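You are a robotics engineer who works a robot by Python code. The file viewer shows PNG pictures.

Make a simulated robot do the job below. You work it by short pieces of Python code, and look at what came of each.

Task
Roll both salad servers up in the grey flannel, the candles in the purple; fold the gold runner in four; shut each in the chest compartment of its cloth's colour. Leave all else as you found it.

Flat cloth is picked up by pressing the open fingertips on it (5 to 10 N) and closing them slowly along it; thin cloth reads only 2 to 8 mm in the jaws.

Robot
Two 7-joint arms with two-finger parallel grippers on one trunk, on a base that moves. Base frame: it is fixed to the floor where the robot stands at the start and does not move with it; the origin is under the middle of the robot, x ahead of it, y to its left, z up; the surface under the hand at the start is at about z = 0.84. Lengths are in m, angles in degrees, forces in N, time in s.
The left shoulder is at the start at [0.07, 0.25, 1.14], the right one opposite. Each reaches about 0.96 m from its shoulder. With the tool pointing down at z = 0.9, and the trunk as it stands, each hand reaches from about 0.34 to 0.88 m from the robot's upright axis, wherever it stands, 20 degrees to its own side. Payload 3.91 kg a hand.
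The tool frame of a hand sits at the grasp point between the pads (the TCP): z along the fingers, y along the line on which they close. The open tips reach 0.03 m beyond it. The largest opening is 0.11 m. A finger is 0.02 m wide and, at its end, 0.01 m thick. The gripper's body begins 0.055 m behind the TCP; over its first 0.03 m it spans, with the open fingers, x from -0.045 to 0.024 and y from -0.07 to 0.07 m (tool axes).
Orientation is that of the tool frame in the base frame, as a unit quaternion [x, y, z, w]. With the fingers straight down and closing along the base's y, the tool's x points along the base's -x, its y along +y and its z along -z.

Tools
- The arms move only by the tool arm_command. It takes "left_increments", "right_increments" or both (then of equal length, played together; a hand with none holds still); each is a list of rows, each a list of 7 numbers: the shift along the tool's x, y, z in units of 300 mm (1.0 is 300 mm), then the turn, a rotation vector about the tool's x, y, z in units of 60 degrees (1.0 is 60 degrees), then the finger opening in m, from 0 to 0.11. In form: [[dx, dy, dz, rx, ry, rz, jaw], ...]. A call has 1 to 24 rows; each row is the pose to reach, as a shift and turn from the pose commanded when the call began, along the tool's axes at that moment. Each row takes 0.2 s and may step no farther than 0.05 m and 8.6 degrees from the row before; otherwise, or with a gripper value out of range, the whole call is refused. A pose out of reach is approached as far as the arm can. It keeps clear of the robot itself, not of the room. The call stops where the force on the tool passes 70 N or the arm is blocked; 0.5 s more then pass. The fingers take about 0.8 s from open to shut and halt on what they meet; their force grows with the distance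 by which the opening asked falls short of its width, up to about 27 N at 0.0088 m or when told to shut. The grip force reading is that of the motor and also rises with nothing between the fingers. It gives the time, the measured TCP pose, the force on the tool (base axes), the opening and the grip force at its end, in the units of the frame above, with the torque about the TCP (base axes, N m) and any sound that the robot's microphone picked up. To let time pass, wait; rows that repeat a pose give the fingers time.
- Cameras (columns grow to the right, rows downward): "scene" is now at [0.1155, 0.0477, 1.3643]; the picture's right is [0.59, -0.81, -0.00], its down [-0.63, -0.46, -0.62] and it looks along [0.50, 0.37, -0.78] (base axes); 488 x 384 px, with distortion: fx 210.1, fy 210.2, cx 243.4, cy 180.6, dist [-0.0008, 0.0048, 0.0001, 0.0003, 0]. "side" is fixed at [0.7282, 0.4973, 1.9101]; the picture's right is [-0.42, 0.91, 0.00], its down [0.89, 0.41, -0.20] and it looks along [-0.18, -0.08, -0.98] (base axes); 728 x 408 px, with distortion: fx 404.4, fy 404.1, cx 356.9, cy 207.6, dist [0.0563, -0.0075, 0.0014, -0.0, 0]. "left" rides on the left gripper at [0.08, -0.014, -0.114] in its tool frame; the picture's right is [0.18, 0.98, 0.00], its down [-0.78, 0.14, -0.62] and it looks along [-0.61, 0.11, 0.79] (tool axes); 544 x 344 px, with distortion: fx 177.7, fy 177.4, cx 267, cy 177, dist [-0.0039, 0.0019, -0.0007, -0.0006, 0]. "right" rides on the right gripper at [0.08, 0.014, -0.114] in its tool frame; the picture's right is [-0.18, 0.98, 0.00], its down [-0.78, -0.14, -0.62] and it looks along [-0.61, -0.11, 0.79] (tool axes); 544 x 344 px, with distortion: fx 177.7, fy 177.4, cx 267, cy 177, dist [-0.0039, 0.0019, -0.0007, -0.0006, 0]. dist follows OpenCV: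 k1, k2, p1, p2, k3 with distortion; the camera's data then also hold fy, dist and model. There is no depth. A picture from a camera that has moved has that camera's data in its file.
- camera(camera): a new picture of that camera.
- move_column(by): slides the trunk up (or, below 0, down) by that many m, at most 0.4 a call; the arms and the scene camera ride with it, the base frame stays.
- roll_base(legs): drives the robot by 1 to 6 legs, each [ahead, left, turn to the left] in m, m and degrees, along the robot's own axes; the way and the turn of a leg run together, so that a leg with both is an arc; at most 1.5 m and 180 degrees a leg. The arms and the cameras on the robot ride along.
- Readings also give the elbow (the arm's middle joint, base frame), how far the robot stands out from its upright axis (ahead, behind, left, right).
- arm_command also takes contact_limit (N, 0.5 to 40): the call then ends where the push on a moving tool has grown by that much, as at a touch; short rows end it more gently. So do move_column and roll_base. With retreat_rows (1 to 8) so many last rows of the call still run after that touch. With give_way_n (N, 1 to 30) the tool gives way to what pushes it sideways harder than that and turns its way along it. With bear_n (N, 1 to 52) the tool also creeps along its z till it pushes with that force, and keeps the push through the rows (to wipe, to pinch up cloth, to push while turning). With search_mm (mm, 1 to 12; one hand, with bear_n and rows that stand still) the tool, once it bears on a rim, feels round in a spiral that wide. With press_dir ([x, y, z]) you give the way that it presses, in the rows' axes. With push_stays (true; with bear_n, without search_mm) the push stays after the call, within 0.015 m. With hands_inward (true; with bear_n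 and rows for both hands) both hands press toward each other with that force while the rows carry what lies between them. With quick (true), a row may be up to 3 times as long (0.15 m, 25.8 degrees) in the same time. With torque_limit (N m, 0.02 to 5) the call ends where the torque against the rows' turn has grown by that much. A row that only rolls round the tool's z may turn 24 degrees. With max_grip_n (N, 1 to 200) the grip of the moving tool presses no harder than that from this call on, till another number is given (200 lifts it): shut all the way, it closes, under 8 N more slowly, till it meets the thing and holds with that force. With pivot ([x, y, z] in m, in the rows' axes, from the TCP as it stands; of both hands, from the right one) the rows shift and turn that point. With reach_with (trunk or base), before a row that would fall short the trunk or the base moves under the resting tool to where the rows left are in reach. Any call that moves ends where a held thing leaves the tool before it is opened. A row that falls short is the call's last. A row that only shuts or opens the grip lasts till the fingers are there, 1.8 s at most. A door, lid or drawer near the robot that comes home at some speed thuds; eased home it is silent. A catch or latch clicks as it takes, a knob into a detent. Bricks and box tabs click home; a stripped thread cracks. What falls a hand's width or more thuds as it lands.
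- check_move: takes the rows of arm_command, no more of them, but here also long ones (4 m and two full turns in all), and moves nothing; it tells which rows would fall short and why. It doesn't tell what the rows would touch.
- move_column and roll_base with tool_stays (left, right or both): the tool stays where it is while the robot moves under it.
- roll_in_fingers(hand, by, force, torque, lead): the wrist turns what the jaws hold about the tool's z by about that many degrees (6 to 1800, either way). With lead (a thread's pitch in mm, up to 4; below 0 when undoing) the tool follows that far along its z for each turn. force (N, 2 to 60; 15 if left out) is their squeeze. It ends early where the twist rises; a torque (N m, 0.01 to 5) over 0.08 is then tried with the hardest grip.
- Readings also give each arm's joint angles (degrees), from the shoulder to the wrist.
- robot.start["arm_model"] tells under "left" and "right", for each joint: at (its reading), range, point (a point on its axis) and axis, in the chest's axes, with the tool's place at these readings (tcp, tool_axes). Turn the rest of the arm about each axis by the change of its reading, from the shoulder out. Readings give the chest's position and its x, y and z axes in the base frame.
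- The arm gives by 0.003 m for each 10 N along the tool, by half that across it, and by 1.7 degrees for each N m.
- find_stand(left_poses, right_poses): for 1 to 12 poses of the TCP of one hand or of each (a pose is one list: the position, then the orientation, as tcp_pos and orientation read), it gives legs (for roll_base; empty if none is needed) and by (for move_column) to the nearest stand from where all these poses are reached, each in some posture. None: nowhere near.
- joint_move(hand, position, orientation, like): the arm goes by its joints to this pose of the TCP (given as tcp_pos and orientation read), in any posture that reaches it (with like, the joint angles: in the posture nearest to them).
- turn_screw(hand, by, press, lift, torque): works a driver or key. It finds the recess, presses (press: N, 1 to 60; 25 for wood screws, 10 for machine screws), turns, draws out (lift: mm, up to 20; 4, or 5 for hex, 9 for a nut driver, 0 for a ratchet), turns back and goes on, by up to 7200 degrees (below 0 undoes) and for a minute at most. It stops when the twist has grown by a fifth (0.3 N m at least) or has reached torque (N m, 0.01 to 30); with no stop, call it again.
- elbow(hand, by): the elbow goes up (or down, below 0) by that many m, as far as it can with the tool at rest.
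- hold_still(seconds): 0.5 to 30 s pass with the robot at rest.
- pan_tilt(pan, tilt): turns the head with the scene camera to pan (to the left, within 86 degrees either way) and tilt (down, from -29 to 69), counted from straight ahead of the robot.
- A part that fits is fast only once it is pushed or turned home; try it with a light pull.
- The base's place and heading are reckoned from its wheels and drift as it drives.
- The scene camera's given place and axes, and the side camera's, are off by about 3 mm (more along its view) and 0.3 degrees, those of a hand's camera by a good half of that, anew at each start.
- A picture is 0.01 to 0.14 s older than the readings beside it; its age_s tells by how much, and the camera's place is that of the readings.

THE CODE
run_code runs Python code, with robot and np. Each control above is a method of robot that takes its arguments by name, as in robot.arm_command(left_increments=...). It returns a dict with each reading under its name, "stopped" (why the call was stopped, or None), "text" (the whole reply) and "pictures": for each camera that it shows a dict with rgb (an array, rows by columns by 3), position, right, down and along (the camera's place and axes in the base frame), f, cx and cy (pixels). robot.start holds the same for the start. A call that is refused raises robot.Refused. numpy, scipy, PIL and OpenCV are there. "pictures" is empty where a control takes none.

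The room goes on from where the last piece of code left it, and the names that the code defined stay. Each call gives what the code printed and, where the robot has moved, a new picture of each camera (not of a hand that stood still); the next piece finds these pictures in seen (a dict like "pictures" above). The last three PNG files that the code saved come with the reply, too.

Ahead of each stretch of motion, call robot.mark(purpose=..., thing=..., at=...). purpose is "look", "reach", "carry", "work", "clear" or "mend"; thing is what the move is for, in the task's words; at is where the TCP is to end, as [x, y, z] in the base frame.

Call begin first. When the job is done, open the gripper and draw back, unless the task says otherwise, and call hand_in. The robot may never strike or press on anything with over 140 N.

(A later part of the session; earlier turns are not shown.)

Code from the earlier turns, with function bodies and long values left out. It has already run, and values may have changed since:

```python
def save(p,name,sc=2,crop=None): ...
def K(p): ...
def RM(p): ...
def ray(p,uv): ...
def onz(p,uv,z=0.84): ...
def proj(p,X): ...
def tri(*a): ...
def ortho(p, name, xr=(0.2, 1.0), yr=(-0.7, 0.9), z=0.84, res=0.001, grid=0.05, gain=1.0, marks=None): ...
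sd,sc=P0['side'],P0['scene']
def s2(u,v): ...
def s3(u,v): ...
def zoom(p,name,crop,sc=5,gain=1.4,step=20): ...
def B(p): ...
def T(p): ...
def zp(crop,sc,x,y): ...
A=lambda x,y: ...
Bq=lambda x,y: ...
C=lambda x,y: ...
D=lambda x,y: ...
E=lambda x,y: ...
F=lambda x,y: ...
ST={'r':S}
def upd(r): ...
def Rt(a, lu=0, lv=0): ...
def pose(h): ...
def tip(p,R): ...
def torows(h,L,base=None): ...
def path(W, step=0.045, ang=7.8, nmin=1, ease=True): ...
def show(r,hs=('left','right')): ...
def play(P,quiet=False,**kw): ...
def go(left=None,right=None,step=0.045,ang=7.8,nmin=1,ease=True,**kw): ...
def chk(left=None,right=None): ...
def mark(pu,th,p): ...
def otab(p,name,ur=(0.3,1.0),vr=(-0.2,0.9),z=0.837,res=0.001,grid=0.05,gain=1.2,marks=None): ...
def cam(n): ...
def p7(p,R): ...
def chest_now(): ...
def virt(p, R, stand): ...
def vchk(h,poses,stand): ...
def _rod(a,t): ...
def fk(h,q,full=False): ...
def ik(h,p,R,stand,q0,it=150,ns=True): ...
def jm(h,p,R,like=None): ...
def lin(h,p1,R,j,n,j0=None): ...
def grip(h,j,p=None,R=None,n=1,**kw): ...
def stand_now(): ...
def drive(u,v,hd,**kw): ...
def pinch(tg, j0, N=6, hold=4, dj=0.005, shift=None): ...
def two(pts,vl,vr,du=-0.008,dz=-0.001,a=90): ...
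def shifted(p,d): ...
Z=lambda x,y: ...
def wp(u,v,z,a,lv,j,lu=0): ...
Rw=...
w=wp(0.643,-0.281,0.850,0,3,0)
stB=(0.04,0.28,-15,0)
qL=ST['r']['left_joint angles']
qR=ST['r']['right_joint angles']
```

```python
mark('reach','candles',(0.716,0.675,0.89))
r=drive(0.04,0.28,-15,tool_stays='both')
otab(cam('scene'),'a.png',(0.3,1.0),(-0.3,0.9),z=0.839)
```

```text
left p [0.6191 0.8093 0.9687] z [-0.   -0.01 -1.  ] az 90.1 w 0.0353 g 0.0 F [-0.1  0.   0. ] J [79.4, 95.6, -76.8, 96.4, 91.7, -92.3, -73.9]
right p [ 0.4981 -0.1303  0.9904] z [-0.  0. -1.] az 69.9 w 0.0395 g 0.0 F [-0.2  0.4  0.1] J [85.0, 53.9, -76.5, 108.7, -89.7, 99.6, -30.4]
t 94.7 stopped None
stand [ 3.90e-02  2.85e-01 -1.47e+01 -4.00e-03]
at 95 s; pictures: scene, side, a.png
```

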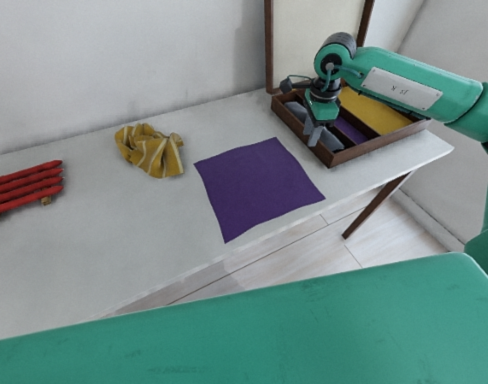

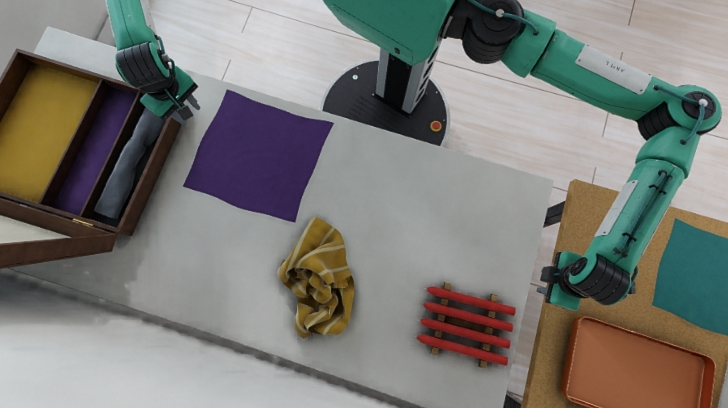

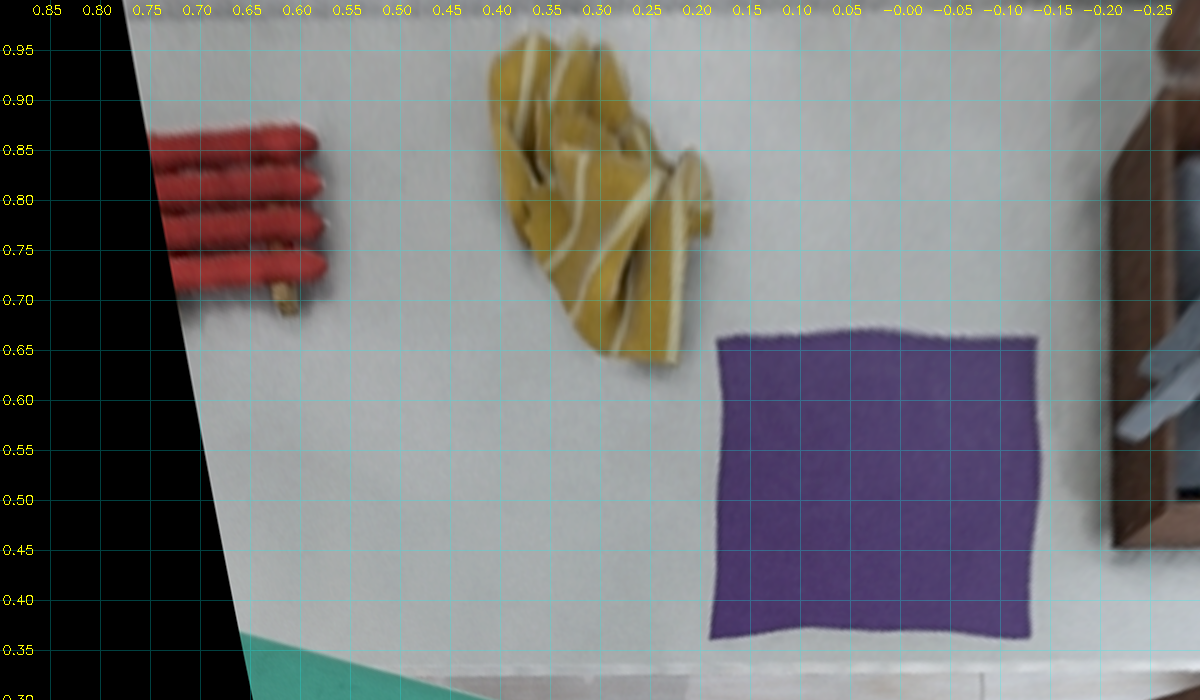

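```python
r=go(left=[((0.69,0.71,0.955),Rt(93),0.032),((0.714,0.676,0.935),Rt(94.2),0.032)],right=[((0.46,-0.18,0.99),Rt(83),0.026),((0.44,-0.21,0.99),Rt(90),0.026)],step=0.035)
pl=cam('left')
otab(pl,'a.png',(0.66,0.88),(0.54,0.82),z=0.868,res=0.0003,grid=0.02)
```

```text
left p [0.7135 0.6758 0.9355] z [ 0.  0. -1.] az 94.0 w 0.0323 g 0.0 F [-0.2  0.1 -0.1] J [76.9, 75.9, -75.2, 91.2, 86.6, -92.1, -56.2]
right p [ 0.4394 -0.2114  0.9887] z [ 0.  0. -1.] az 89.9 w 0.0266 g 0.1 F [-0.1  0.3  0.2] J [83.0, 67.7, -74.5, 112.7, -89.0, 99.1, -60.2]
t 97.3 stopped None
  | left joints allow a turn about the tool's z of: [110.0, -220.0]
  | right joints allow a turn about the tool's z of: [230.0, -110.0]
at 97 s; pictures: scene, right, left, side, a.png
```

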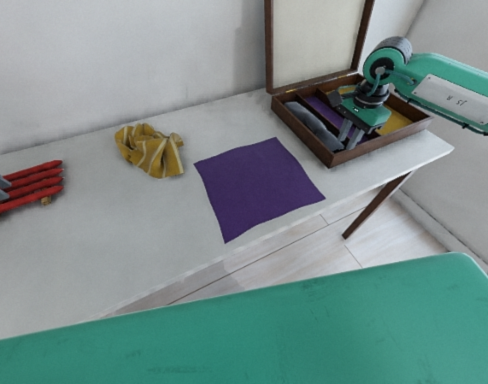

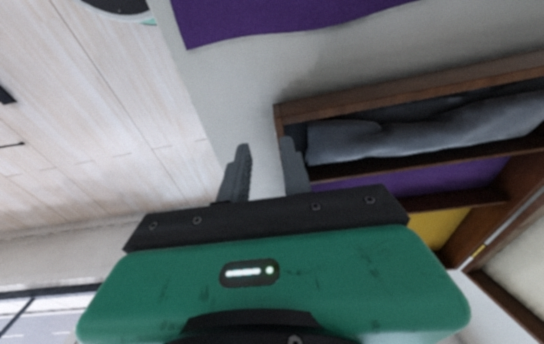

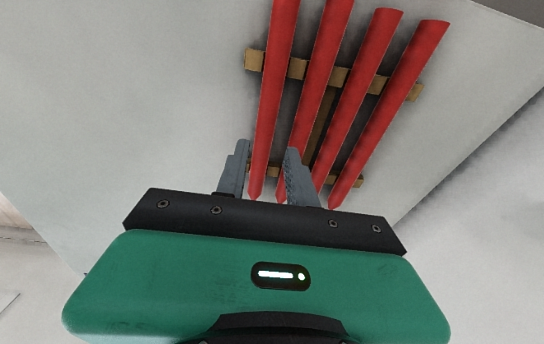

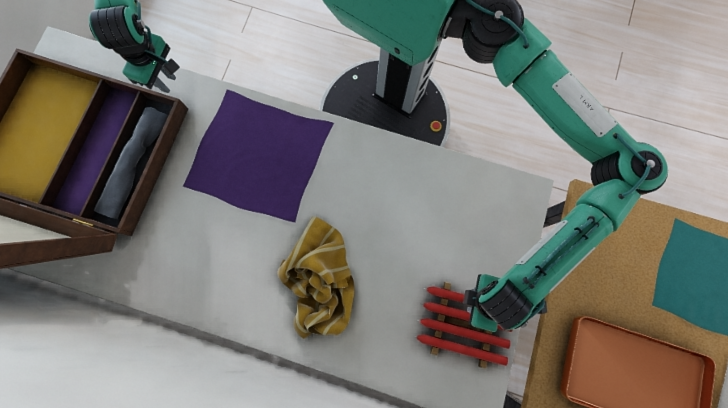

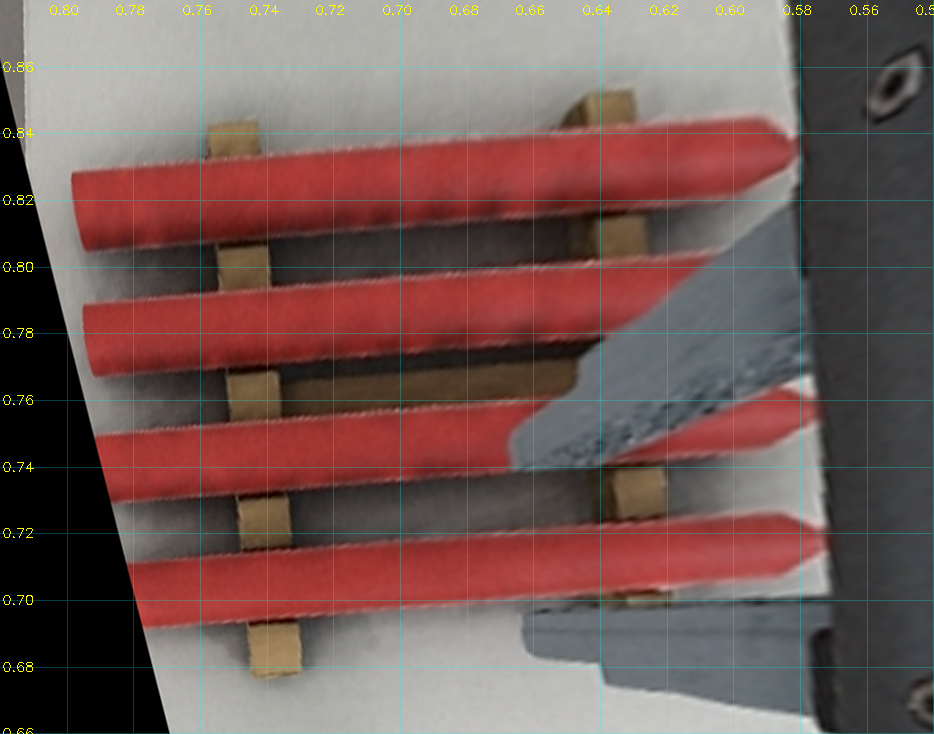

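```python
CAND=[(0.7095,0.680),(0.7494,0.683),(0.7893,0.686),(0.829,0.689)]
def take(i,z=0.8855,first=False):
    u,v=CAND[i];R=Rt(94.1)
    mark('reach','candle',(u,v,z))
    p=pose('left')[0]
    L=[((u,v,0.915),R,0.032),((u,v,z),R,0.032)]
    if not first: L=[((p[0],p[1]+0.002,0.92),Rt(90),0.032),((p[0]+0.04,0.2,0.97),Rt(91),0.032),((u-0.01,v-0.08,0.965),R,0.032),((u,v,0.925),R,0.032),((u,v,z),R,0.032)]
    P=path({'left':L},step=0.045 if not first else 0.02)
    P['left']+=[((u,v,z),R,0.032)]+[((u,v,z),R,0.0)]*3
    return play(P,max_grip_n=12)
def bring(ut,vt,zh):
    p=pose('left')[0];mark('carry','candle',(ut,vt,zh-0.01))
    return go(left=[((p[0],p[1],0.925),Rt(94.1),0),((p[0]-0.06,p[1]-0.12,0.975),Rt(93),0),((ut+0.01,vt+0.12,0.965),Rt(90),0),((ut,vt,zh),Rt(90),0)],step=0.042)
r=take(0,first=True)
zoom(cam('left'),'a.png',(180,60,360,220),5,1.3,20)
if 0.015<r['left_gripper_width']<0.023:
    r=bring(0.585,0.027,0.89)
    otab(cam('left'),'b.png',(0.33,0.72),(-0.16,0.22),z=0.843,res=0.0005,grid=0.02,gain=1.5)
```

```text
left p [0.7095 0.6801 0.8855] z [-0.   -0.01 -1.  ] az 94.4 w 0.0198 g 10.9 F [0.3 0.2 0.1] J [71.5, 76.3, -76.7, 90.8, 85.8, -85.1, -56.3]
t 100.0 stopped None
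  | left joints allow a turn about the tool's z of: [110.0, -220.0]
left p [0.5841 0.0274 0.888 ] z [ 0.  0. -1.] az 89.6 w 0.0198 g 10.2 F [-0.3  0.  -0.5] J [78.7, 2.6, -83.3, 76.7, 77.3, -93.4, -2.2]
t 105.2 stopped None
  | left joints allow a turn about the tool's z of: [170.0, -180.0]
at 105 s; pictures: scene, left, side, a.png, b.png
```

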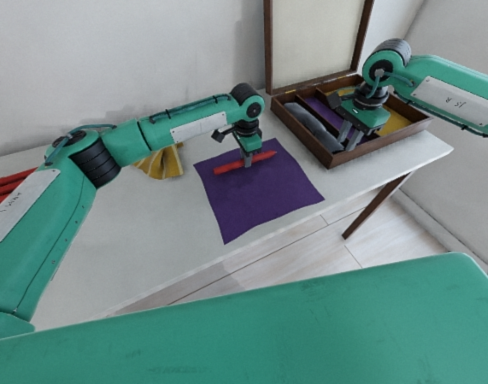

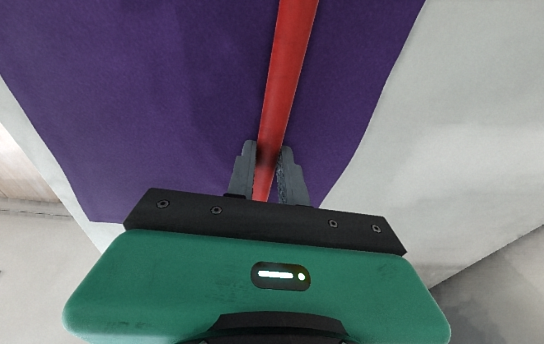

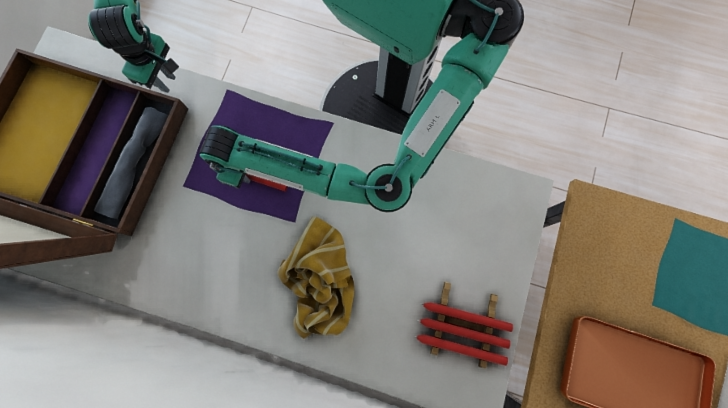

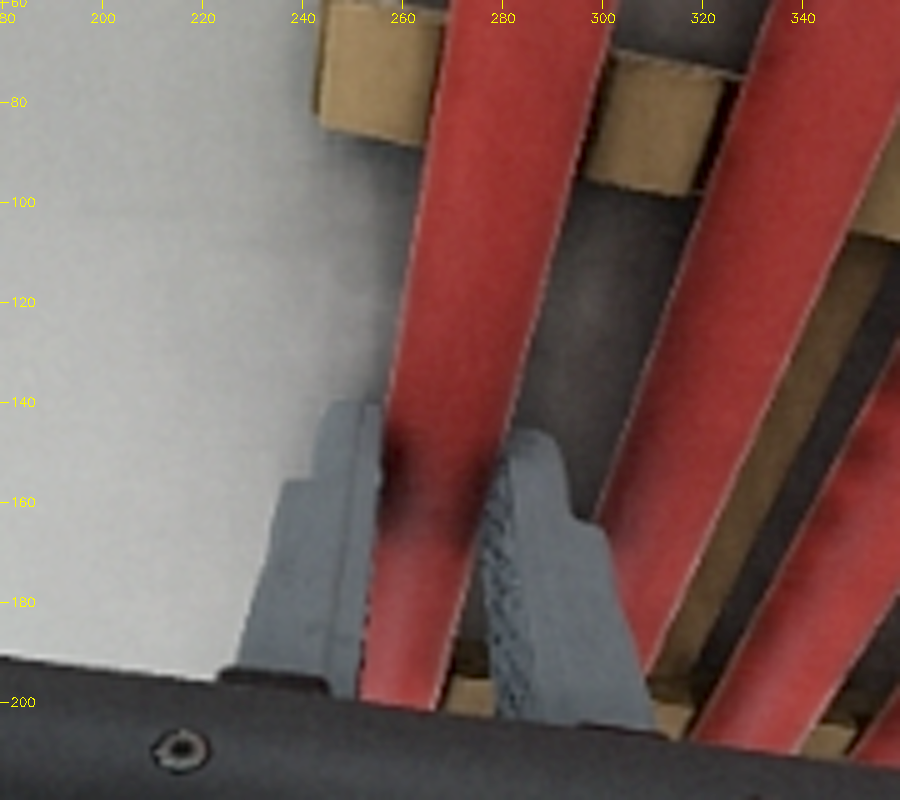

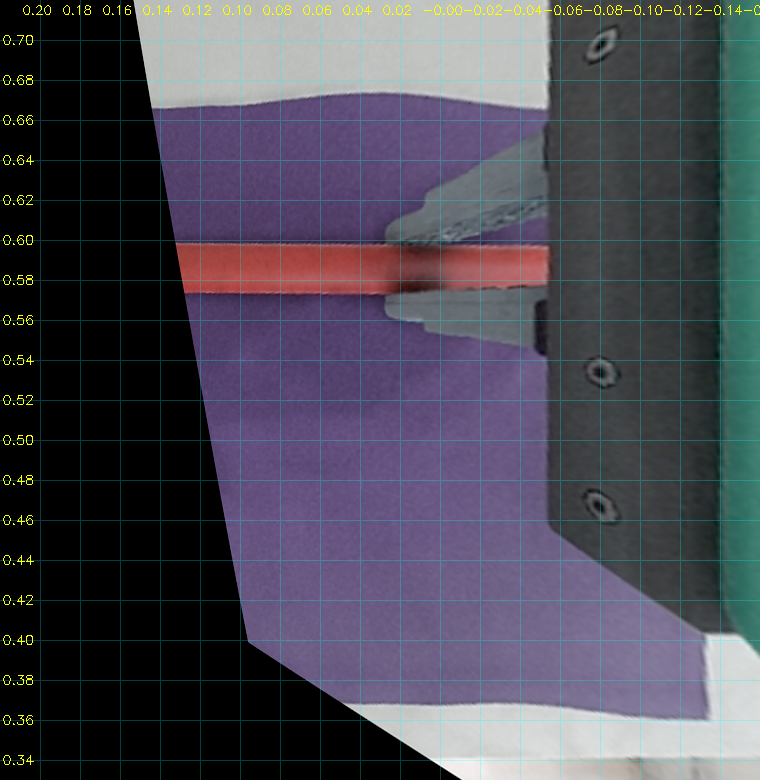

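```python
def setdown(u,v,z0,z1,n=8,j=0.027):
    R=Rt(90)
    go(left=[((u,v,z0),R,0)],step=0.008,quiet=True)
    r=play({'left':lin('left',(u,v,z1),R,0,n)},contact_limit=1.5)
    z=pose('left')[0][2]
    mark('clear','candle',(u,v,0.92))
    r=play({'left':[((u,v,z+0.0003),R,j)]*2})
    return z
zA=setdown(0.574,0.027,0.882,0.871)
otab(cam('left'),'b.png',(0.46,0.68),(-0.08,0.16),z=0.854,res=0.0003,grid=0.02,gain=1.5)
```

```text
left p [0.5746 0.0273 0.8785] z [-0. -0. -1.] az 90.2 w 0.0198 g 10.2 F [-0.1  0.2  0.2] J [77.6, 2.8, -83.6, 78.1, 76.6, -92.7, -0.5]
t 107.4 stopped stopped in row 5 (left hand): the force on the tool changed by as much as was asked; the commanded pose now lies on the row's line, as far along as the tool got
  | left joints allow a turn about the tool's z of: [170.0, -180.0]
  | stopped in row 5 (left hand): the force on the tool changed by as much as was asked; the commanded pose now lies on the row's line, as far along as the tool got
left p [0.573  0.0266 0.8783] z [ 0.    0.01 -1.  ] az 89.7 w 0.027 g 0.1 F [-0.1  0.1  0.1] J [77.7, 2.5, -83.8, 78.0, 76.6, -93.0, -0.8]
t 107.9 stopped None
  | left joints allow a turn about the tool's z of: [170.0, -180.0]
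at 108 s; pictures: scene, left, side, b.png
```

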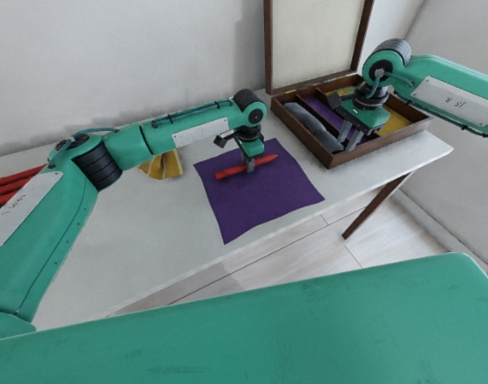

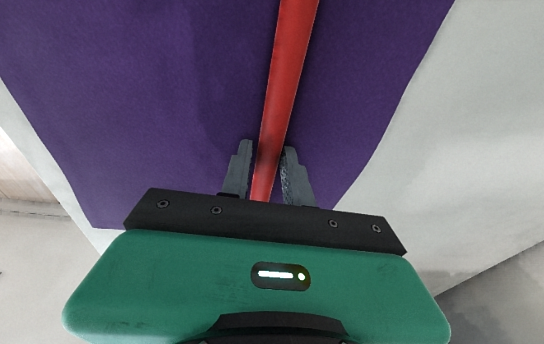

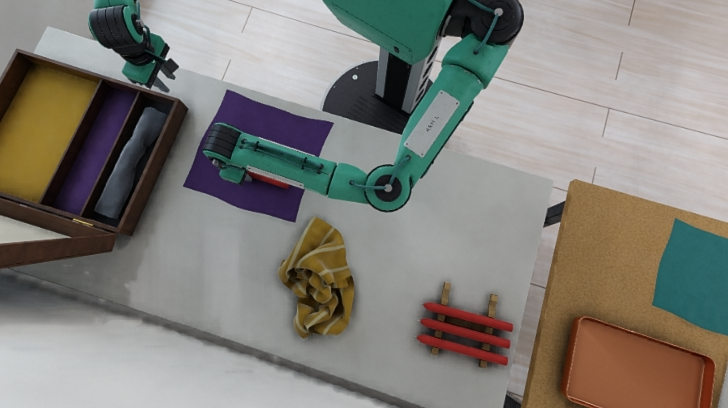

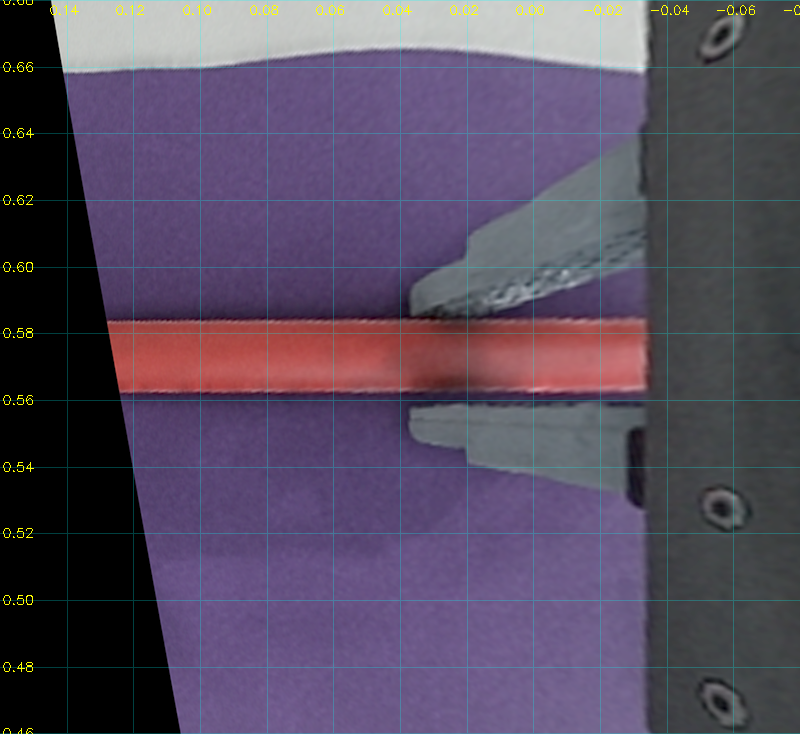

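```python
def take(i,z=0.8855,j0=0.027):
    u,v=CAND[i];R=Rt(94.1)
    mark('reach','candle',(u,v,z))
    p=pose('left')[0]
    go(left=[((p[0],p[1],0.905),Rt(90),j0)],step=0.012,quiet=True) if False else None
    L=[((p[0],p[1],p[2]+0.012),Rt(90),j0),((p[0],p[1],p[2]+0.035),Rt(90),j0),((p[0]+0.04,0.2,0.975),Rt(91),0.032),((u-0.01,v-0.08,0.965),R,0.032),((u,v,0.925),R,0.032),((u,v,0.905),R,0.032)]
    P=path({'left':L},step=0.045)
    P['left']=[((p[0],p[1],p[2]+0.008),Rt(90),j0)]+P['left']+[((u,v,0.895),R,0.032),((u,v,z),R,0.032),((u,v,z),R,0.032)]
    r=play(P,quiet=True)
    return grip('left',0.0,(u,v,z),R,n=3,max_grip_n=12)
r=take(1)
otab(cam('scene'),'a.png',(0.33,0.72),(-0.16,0.22),z=0.852,res=0.0005,grid=0.02,gain=1.5)
```

```text
left p [0.7494 0.6832 0.885 ] z [-0.01  0.   -1.  ] az 94.4 w 0.0198 g 10.9 F [-0.2  0.   0.1] J [72.5, 70.9, -75.8, 81.8, 84.7, -87.0, -60.2]
t 114.4 stopped None
  | left joints allow a turn about the tool's z of: [110.0, -230.0]
at 114 s; pictures: scene, left, side, a.png
```

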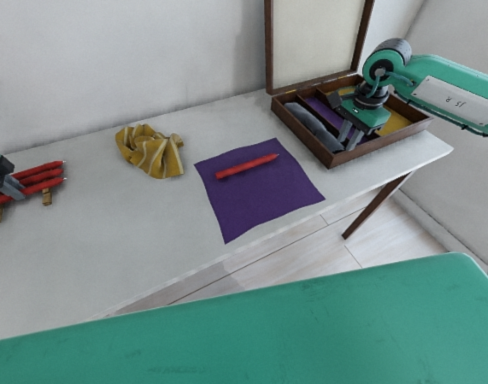

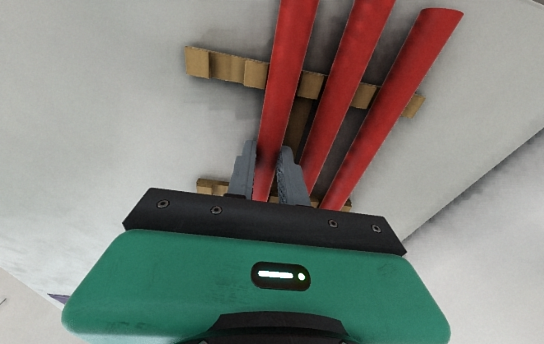

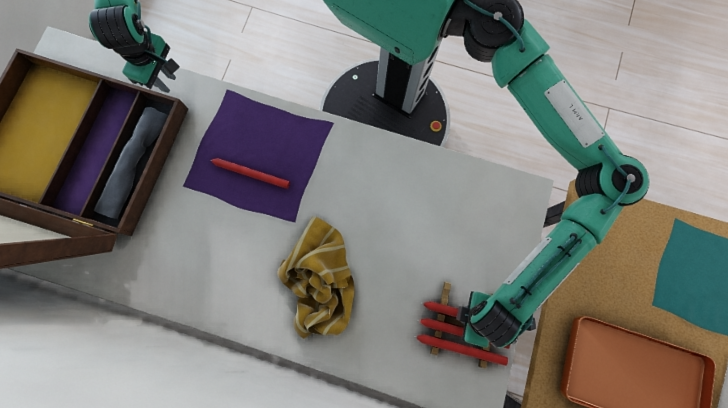

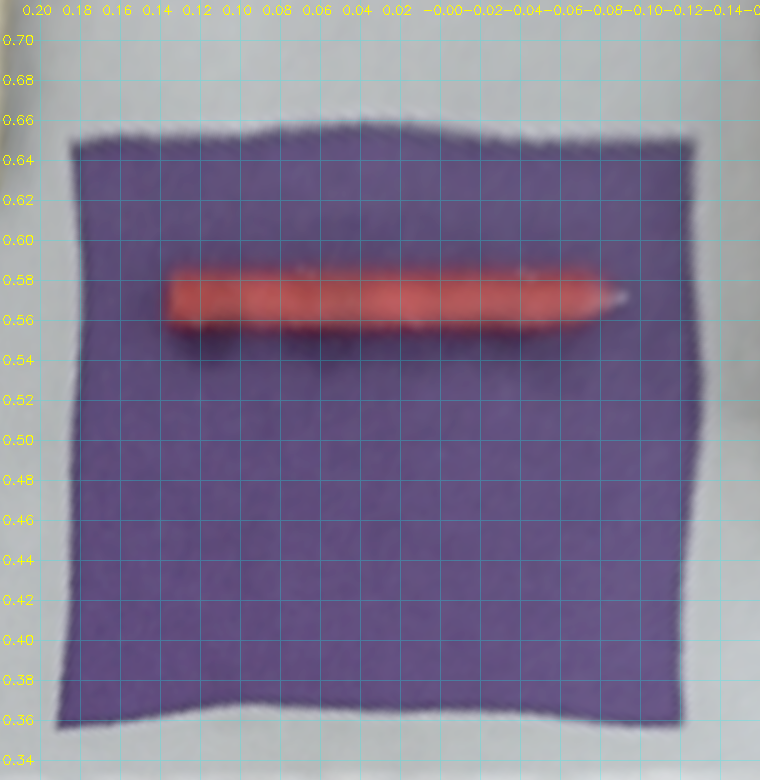

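```python
r=bring(0.537,0.028,0.905)
zB=setdown(0.537,0.028,0.882,0.872)
otab(cam('left'),'a.png',(0.46,0.68),(-0.08,0.16),z=0.854,res=0.0003,grid=0.02,gain=1.5)
r=take(2)
otab(cam('scene'),'b.png',(0.33,0.72),(-0.16,0.22),z=0.852,res=0.0005,grid=0.02,gain=1.5)
```

```text
left p [0.5348 0.028  0.9029] z [ 0.  0. -1.] az 89.6 w 0.0198 g 10.4 F [-0.  -0.1 -0.5] J [78.6, 2.7, -82.8, 84.9, 77.6, -95.6, 5.5]
t 119.6 stopped None
  | left joints allow a turn about the tool's z of: [170.0, -170.0]
left p [0.537  0.028  0.8774] z [-0. -0. -1.] az 90.2 w 0.0198 g 10.8 F [-0.5 -0.4  0.6] J [76.5, 2.8, -83.9, 83.9, 75.8, -93.6, 5.0]
t 122.5 stopped stopped in row 6 (left hand): the force on the tool changed by as much as was asked; the commanded pose now lies on the row's line, as far along as the tool got
  | left joints allow a turn about the tool's z of: [170.0, -180.0]
  | stopped in row 6 (left hand): the force on the tool changed by as much as was asked; the commanded pose now lies on the row's line, as far along as the tool got
left p [0.5372 0.0281 0.8773] z [-0.  0. -1.] az 90.2 w 0.027 g 0.1 F [-0.1 -0.3 -0.2] J [76.5, 2.8, -83.9, 83.8, 75.9, -93.7, 5.0]
t 123.1 stopped None
  | left joints allow a turn about the tool's z of: [170.0, -180.0]
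left p [0.7894 0.6866 0.8859] z [-0. -0. -1.] az 93.9 w 0.0198 g 9.9 F [ 0.1 -0.6  0.9] J [74.0, 65.5, -75.6, 71.7, 84.1, -87.7, -65.5]
t 129.8 stopped None
  | left joints allow a turn about the tool's z of: [100.0, -230.0]
at 130 s; pictures: scene, left, side, a.png, b.png
```

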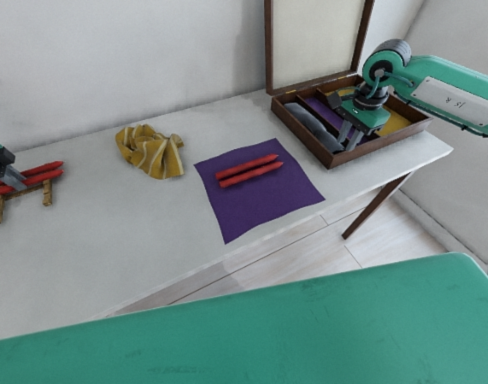

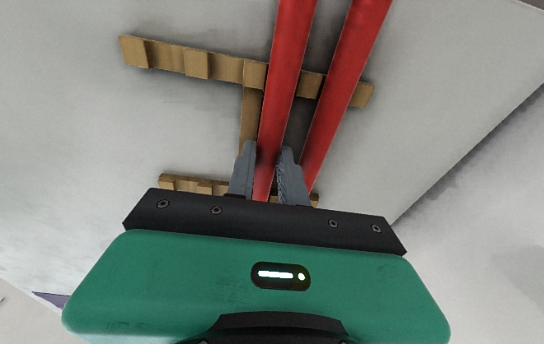

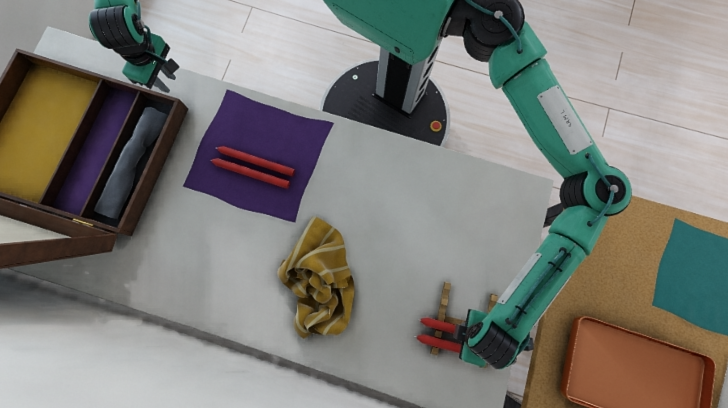

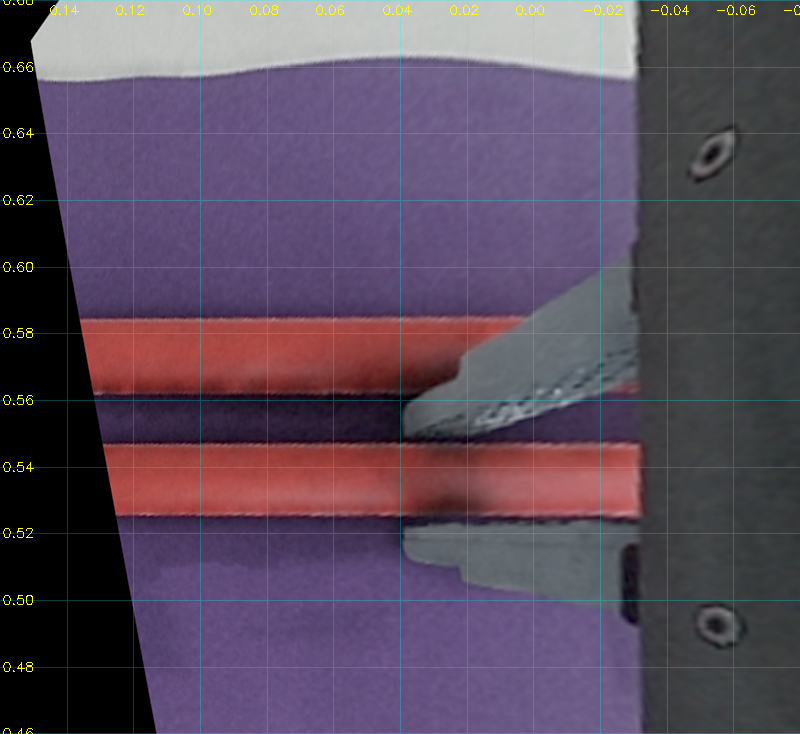

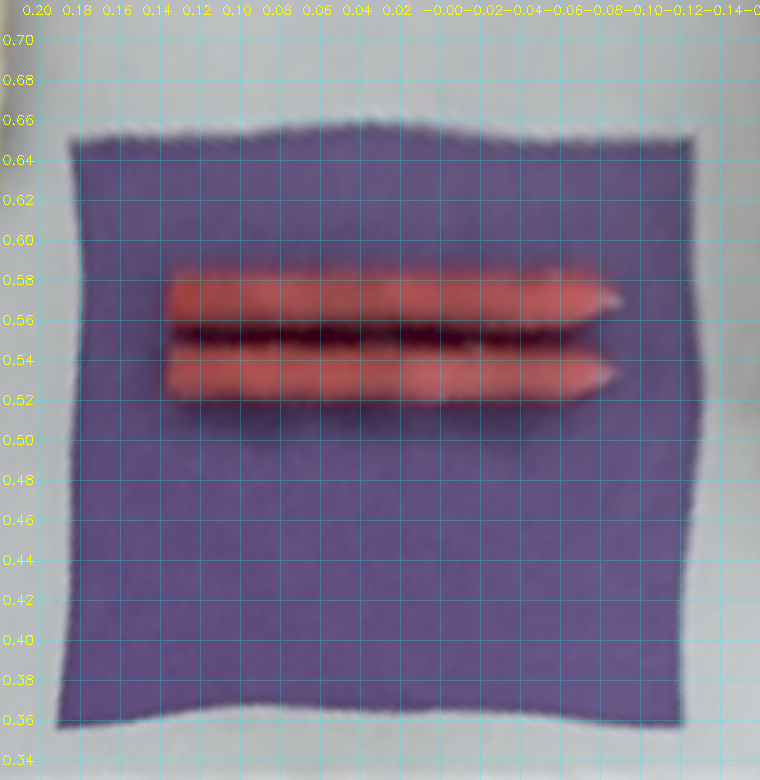

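```python
r=bring(0.5008,0.028,0.905)
zC=setdown(0.5005,0.028,0.882,0.872)
mark('work','candles',(0.537,0.028,0.888))
R=Rt(90)
P=[((0.5005,0.028,0.886),R,0.027),((0.5005,0.028,0.897),R,0.027),((0.503,0.028,0.904),R,0.027),((0.515,0.028,0.907),R,0.055),((0.530,0.028,0.907),R,0.085),((0.5367,0.028,0.906),R,0.106),((0.5367,0.028,0.903),R,0.106)]
r=play({'left':P})
otab(cam('left'),'a.png',(0.44,0.66),(-0.08,0.16),z=0.854,res=0.0003,grid=0.02,gain=1.5)
```

```text
left p [0.5022 0.0271 0.9027] z [ 0.  0. -1.] az 90.2 w 0.0198 g 10.3 F [-0.  -0.1 -0.5] J [79.2, 2.2, -84.5, 89.0, 78.7, -94.8, 11.0]
t 135.1 stopped None
  | left joints allow a turn about the tool's z of: [180.0, -170.0]
left p [0.5003 0.0284 0.8782] z [ 0. -0. -1.] az 89.9 w 0.0198 g 9.9 F [0.1 0.1 0.3] J [77.2, 2.5, -85.9, 88.9, 76.9, -93.1, 10.5]
t 138.0 stopped stopped in row 6 (left hand): the force on the tool changed by as much as was asked; the commanded pose now lies on the row's line, as far along as the tool got
  | left joints allow a turn about the tool's z of: [180.0, -170.0]
  | stopped in row 6 (left hand): the force on the tool changed by as much as was asked; the commanded pose now lies on the row's line, as far along as the tool got
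left p [0.5009 0.0275 0.8781] z [ 0.  0. -1.] az 90.4 w 0.027 g 0.1 F [ 0.2 -0.1  0. ] J [77.2, 2.3, -85.8, 88.6, 76.9, -93.2, 10.9]
t 138.6 stopped None
  | left joints allow a turn about the tool's z of: [180.0, -170.0]
left p [0.5365 0.028  0.9034] z [-0.01 -0.   -1.  ] az 89.9 w 0.106 g 0.1 F [-0.  -0.2  0.1] J [79.2, 3.0, -83.3, 84.5, 78.8, -94.5, 5.3]
t 140.3 stopped None
  | left joints allow a turn about the tool's z of: [170.0, -170.0]
at 140 s; pictures: scene, left, side, a.png
```

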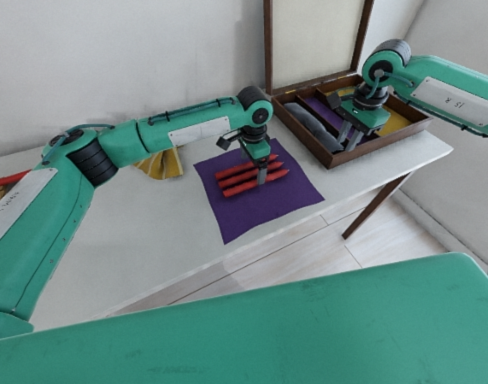

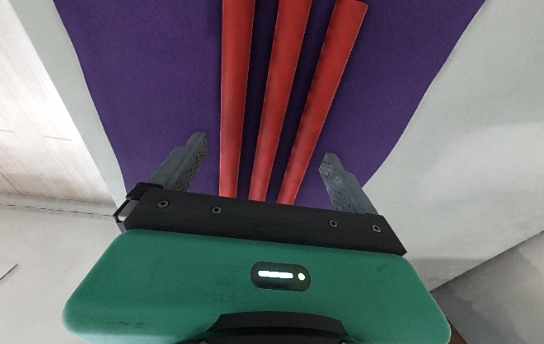

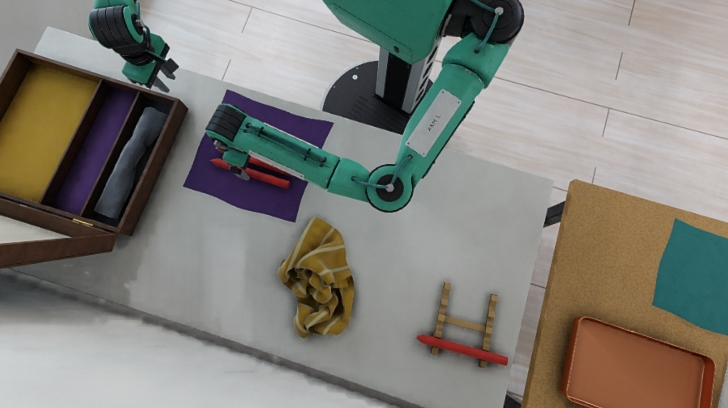

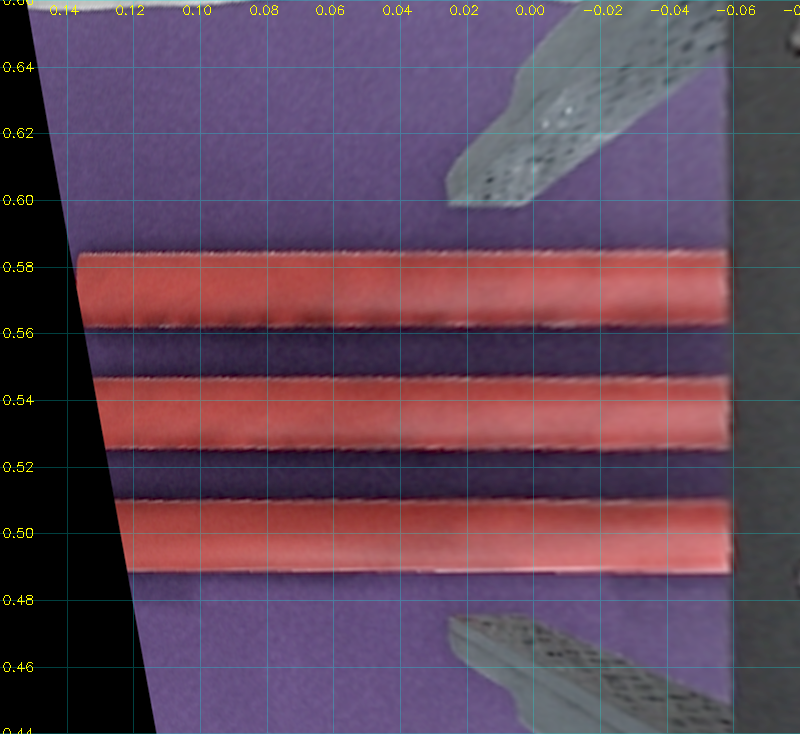

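```python
R=Rt(90);u=0.538;v=0.028
P=[((u,v,z),R,0.106) for z in (0.895,0.885,0.878,0.876,0.876)]
js=[0.099,0.094,0.090,0.086,0.082,0.078,0.074,0.070,0.066,0.061,0.061]
zs=[0.876,0.8775,0.8795,0.8812,0.8828,0.8843,0.8855,0.8865,0.8872,0.8877,0.8877]
P+=[((u,v,z),R,j) for j,z in zip(js,zs)]
r=play({'left':P},max_grip_n=200)
otab(cam('left'),'a.png',(0.44,0.66),(-0.08,0.16),z=0.854,res=0.0003,grid=0.02,gain=1.5)
otab(cam('scene'),'b.png',(0.33,0.72),(-0.16,0.22),z=0.852,res=0.0005,grid=0.02,gain=1.5)
```

```text
left p [0.5383 0.0281 0.887 ] z [ 0.  0. -1.] az 89.8 w 0.0612 g 0.1 F [-0.4 -0.5  0. ] J [78.0, 2.8, -84.2, 83.8, 77.2, -93.8, 4.8]
t 144.0 stopped None
  | left joints allow a turn about the tool's z of: [170.0, -170.0]
at 144 s; pictures: scene, left, side, a.png, b.png
```

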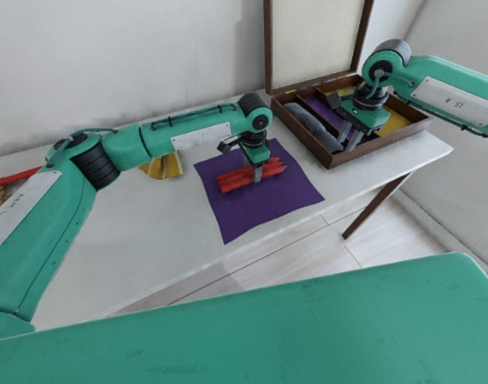

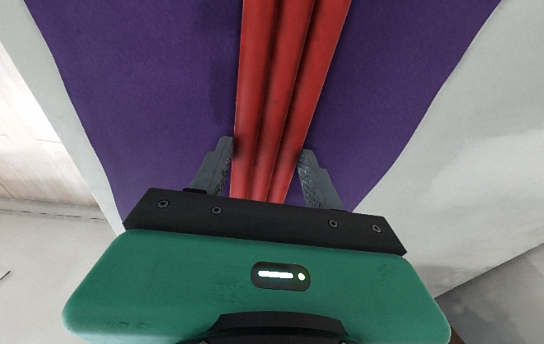

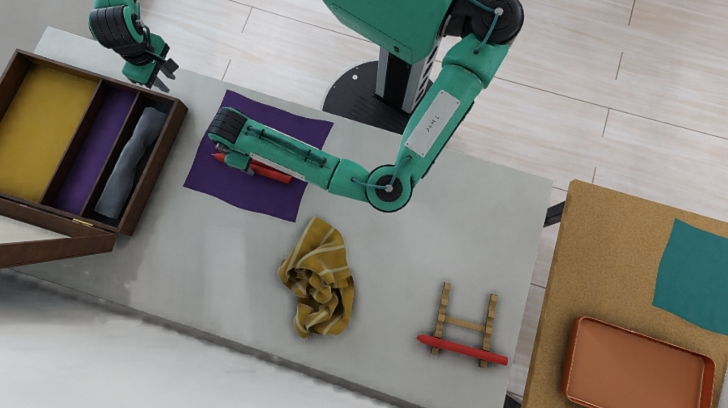

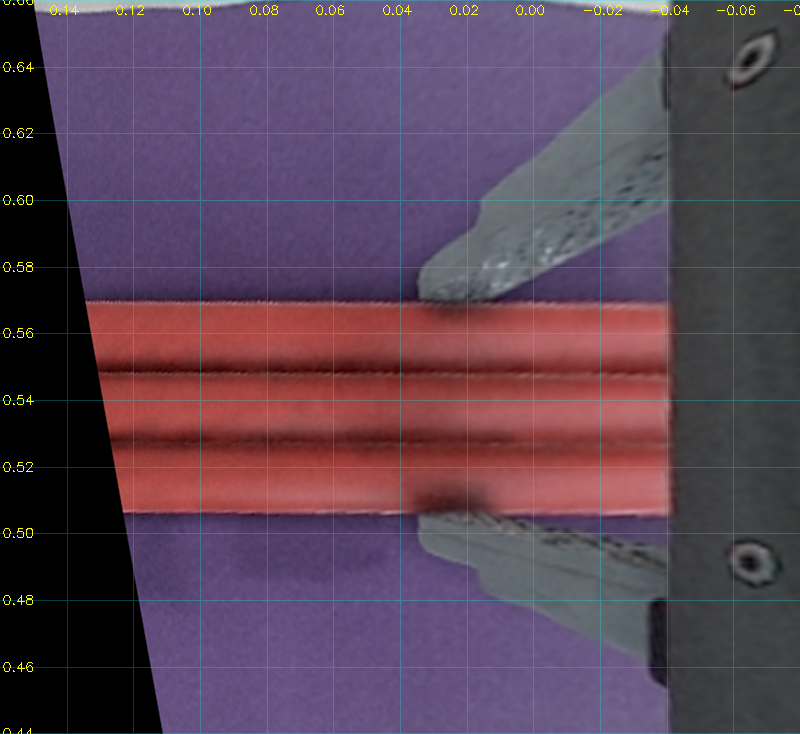

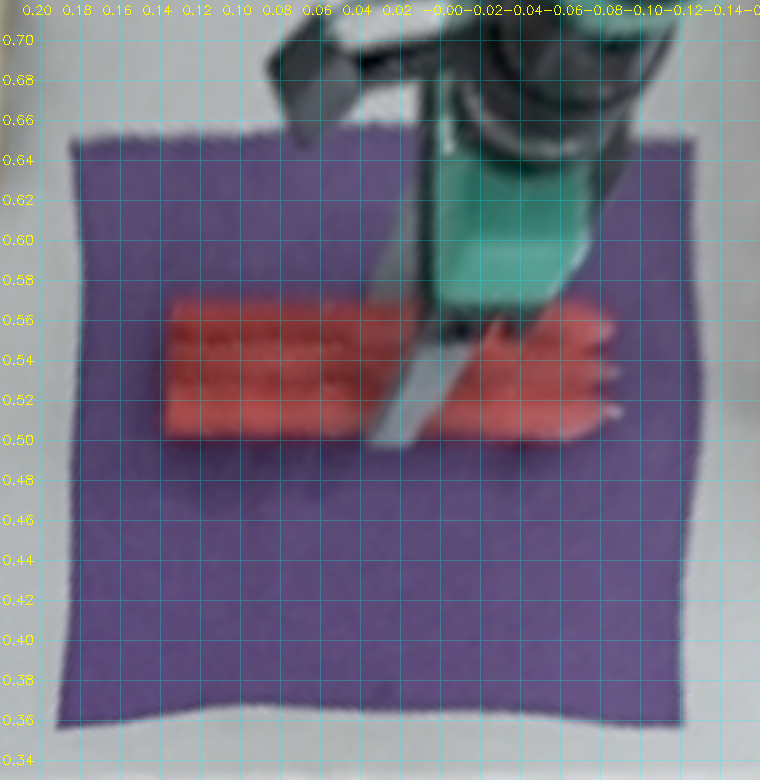

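```python
r=play({'left':[((0.538,0.028,0.8885),Rt(90),0.070)]},quiet=True)
r=take(3,z=0.886,j0=0.070)
otab(cam('scene'),'b.png',(0.33,0.72),(-0.16,0.22),z=0.852,res=0.0005,grid=0.02,gain=1.5)
if 0.015<r['left_gripper_width']<0.023:
    r=bring(0.549,0.028,0.915)
    otab(cam('left'),'a.png',(0.44,0.66),(-0.08,0.16),z=0.854,res=0.0003,grid=0.02,gain=1.5)
```

```text
left p [0.8289 0.6893 0.8859] z [-0.01  0.   -1.  ] az 94.4 w 0.0198 g 10.3 F [0.5 0.3 0.9] J [76.6, 59.2, -76.5, 60.1, 83.1, -88.5, -70.3]
t 151.2 stopped None
  | left joints allow a turn about the tool's z of: [100.0, -240.0]
left p [0.5458 0.0277 0.9142] z [ 0.  0. -1.] az 89.6 w 0.0198 g 10.3 F [ 0.1 -0.1 -0.4] J [80.3, 2.9, -83.0, 83.4, 79.3, -95.3, 4.2]
t 155.9 stopped None
  | left joints allow a turn about the tool's z of: [170.0, -170.0]
at 156 s; pictures: scene, left, side, b.png, a.png
```

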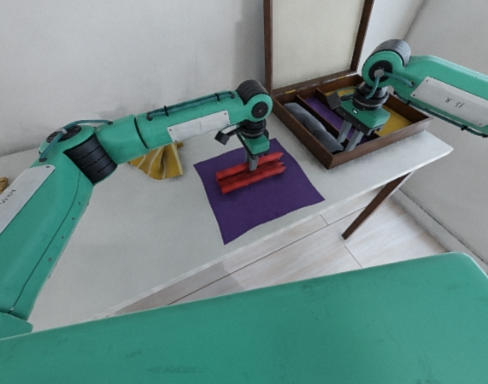

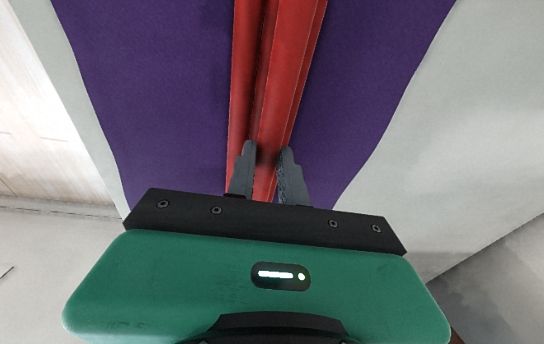

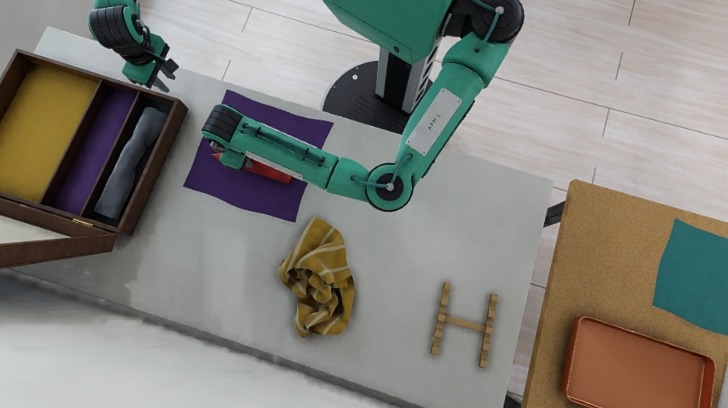

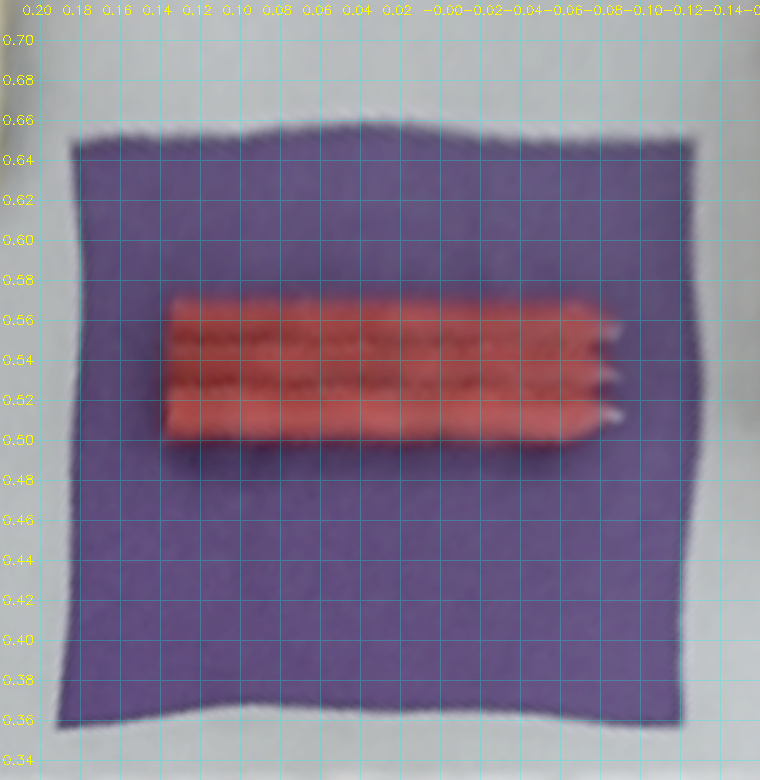

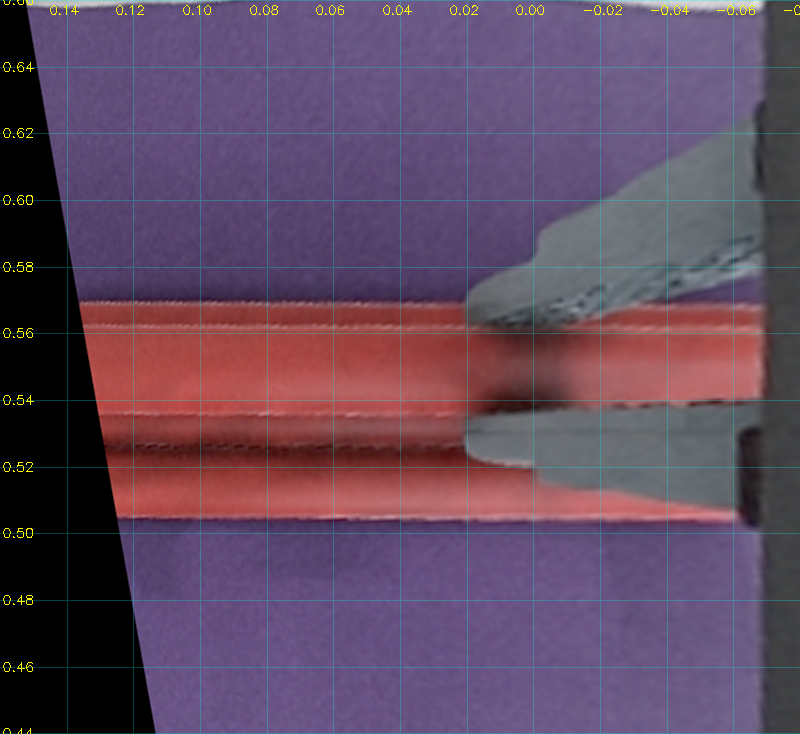

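```python
R=Rt(90)
go(left=[((0.548,0.028,0.901),R,0)],step=0.006,quiet=True)
r=play({'left':lin('left',(0.548,0.028,0.8925),R,0,9)},contact_limit=1.5)
otab(cam('left'),'a.png',(0.44,0.66),(-0.08,0.16),z=0.854,res=0.0003,grid=0.02,gain=1.5)
```

```text
left p [0.5482 0.0289 0.8953] z [-0. -0. -1.] az 90.2 w 0.0198 g 10.1 F [0.  0.2 0.1] J [78.7, 3.1, -83.7, 82.8, 78.0, -93.9, 3.8]
t 160.0 stopped stopped in row 9 (left hand): the force on the tool changed by as much as was asked; the commanded pose now lies on the row's line, as far along as the tool got
  | left joints allow a turn about the tool's z of: [170.0, -180.0]
  | stopped in row 9 (left hand): the force on the tool changed by as much as was asked; the commanded pose now lies on the row's line, as far along as the tool got
at 160 s; pictures: scene, left, side, a.png
```

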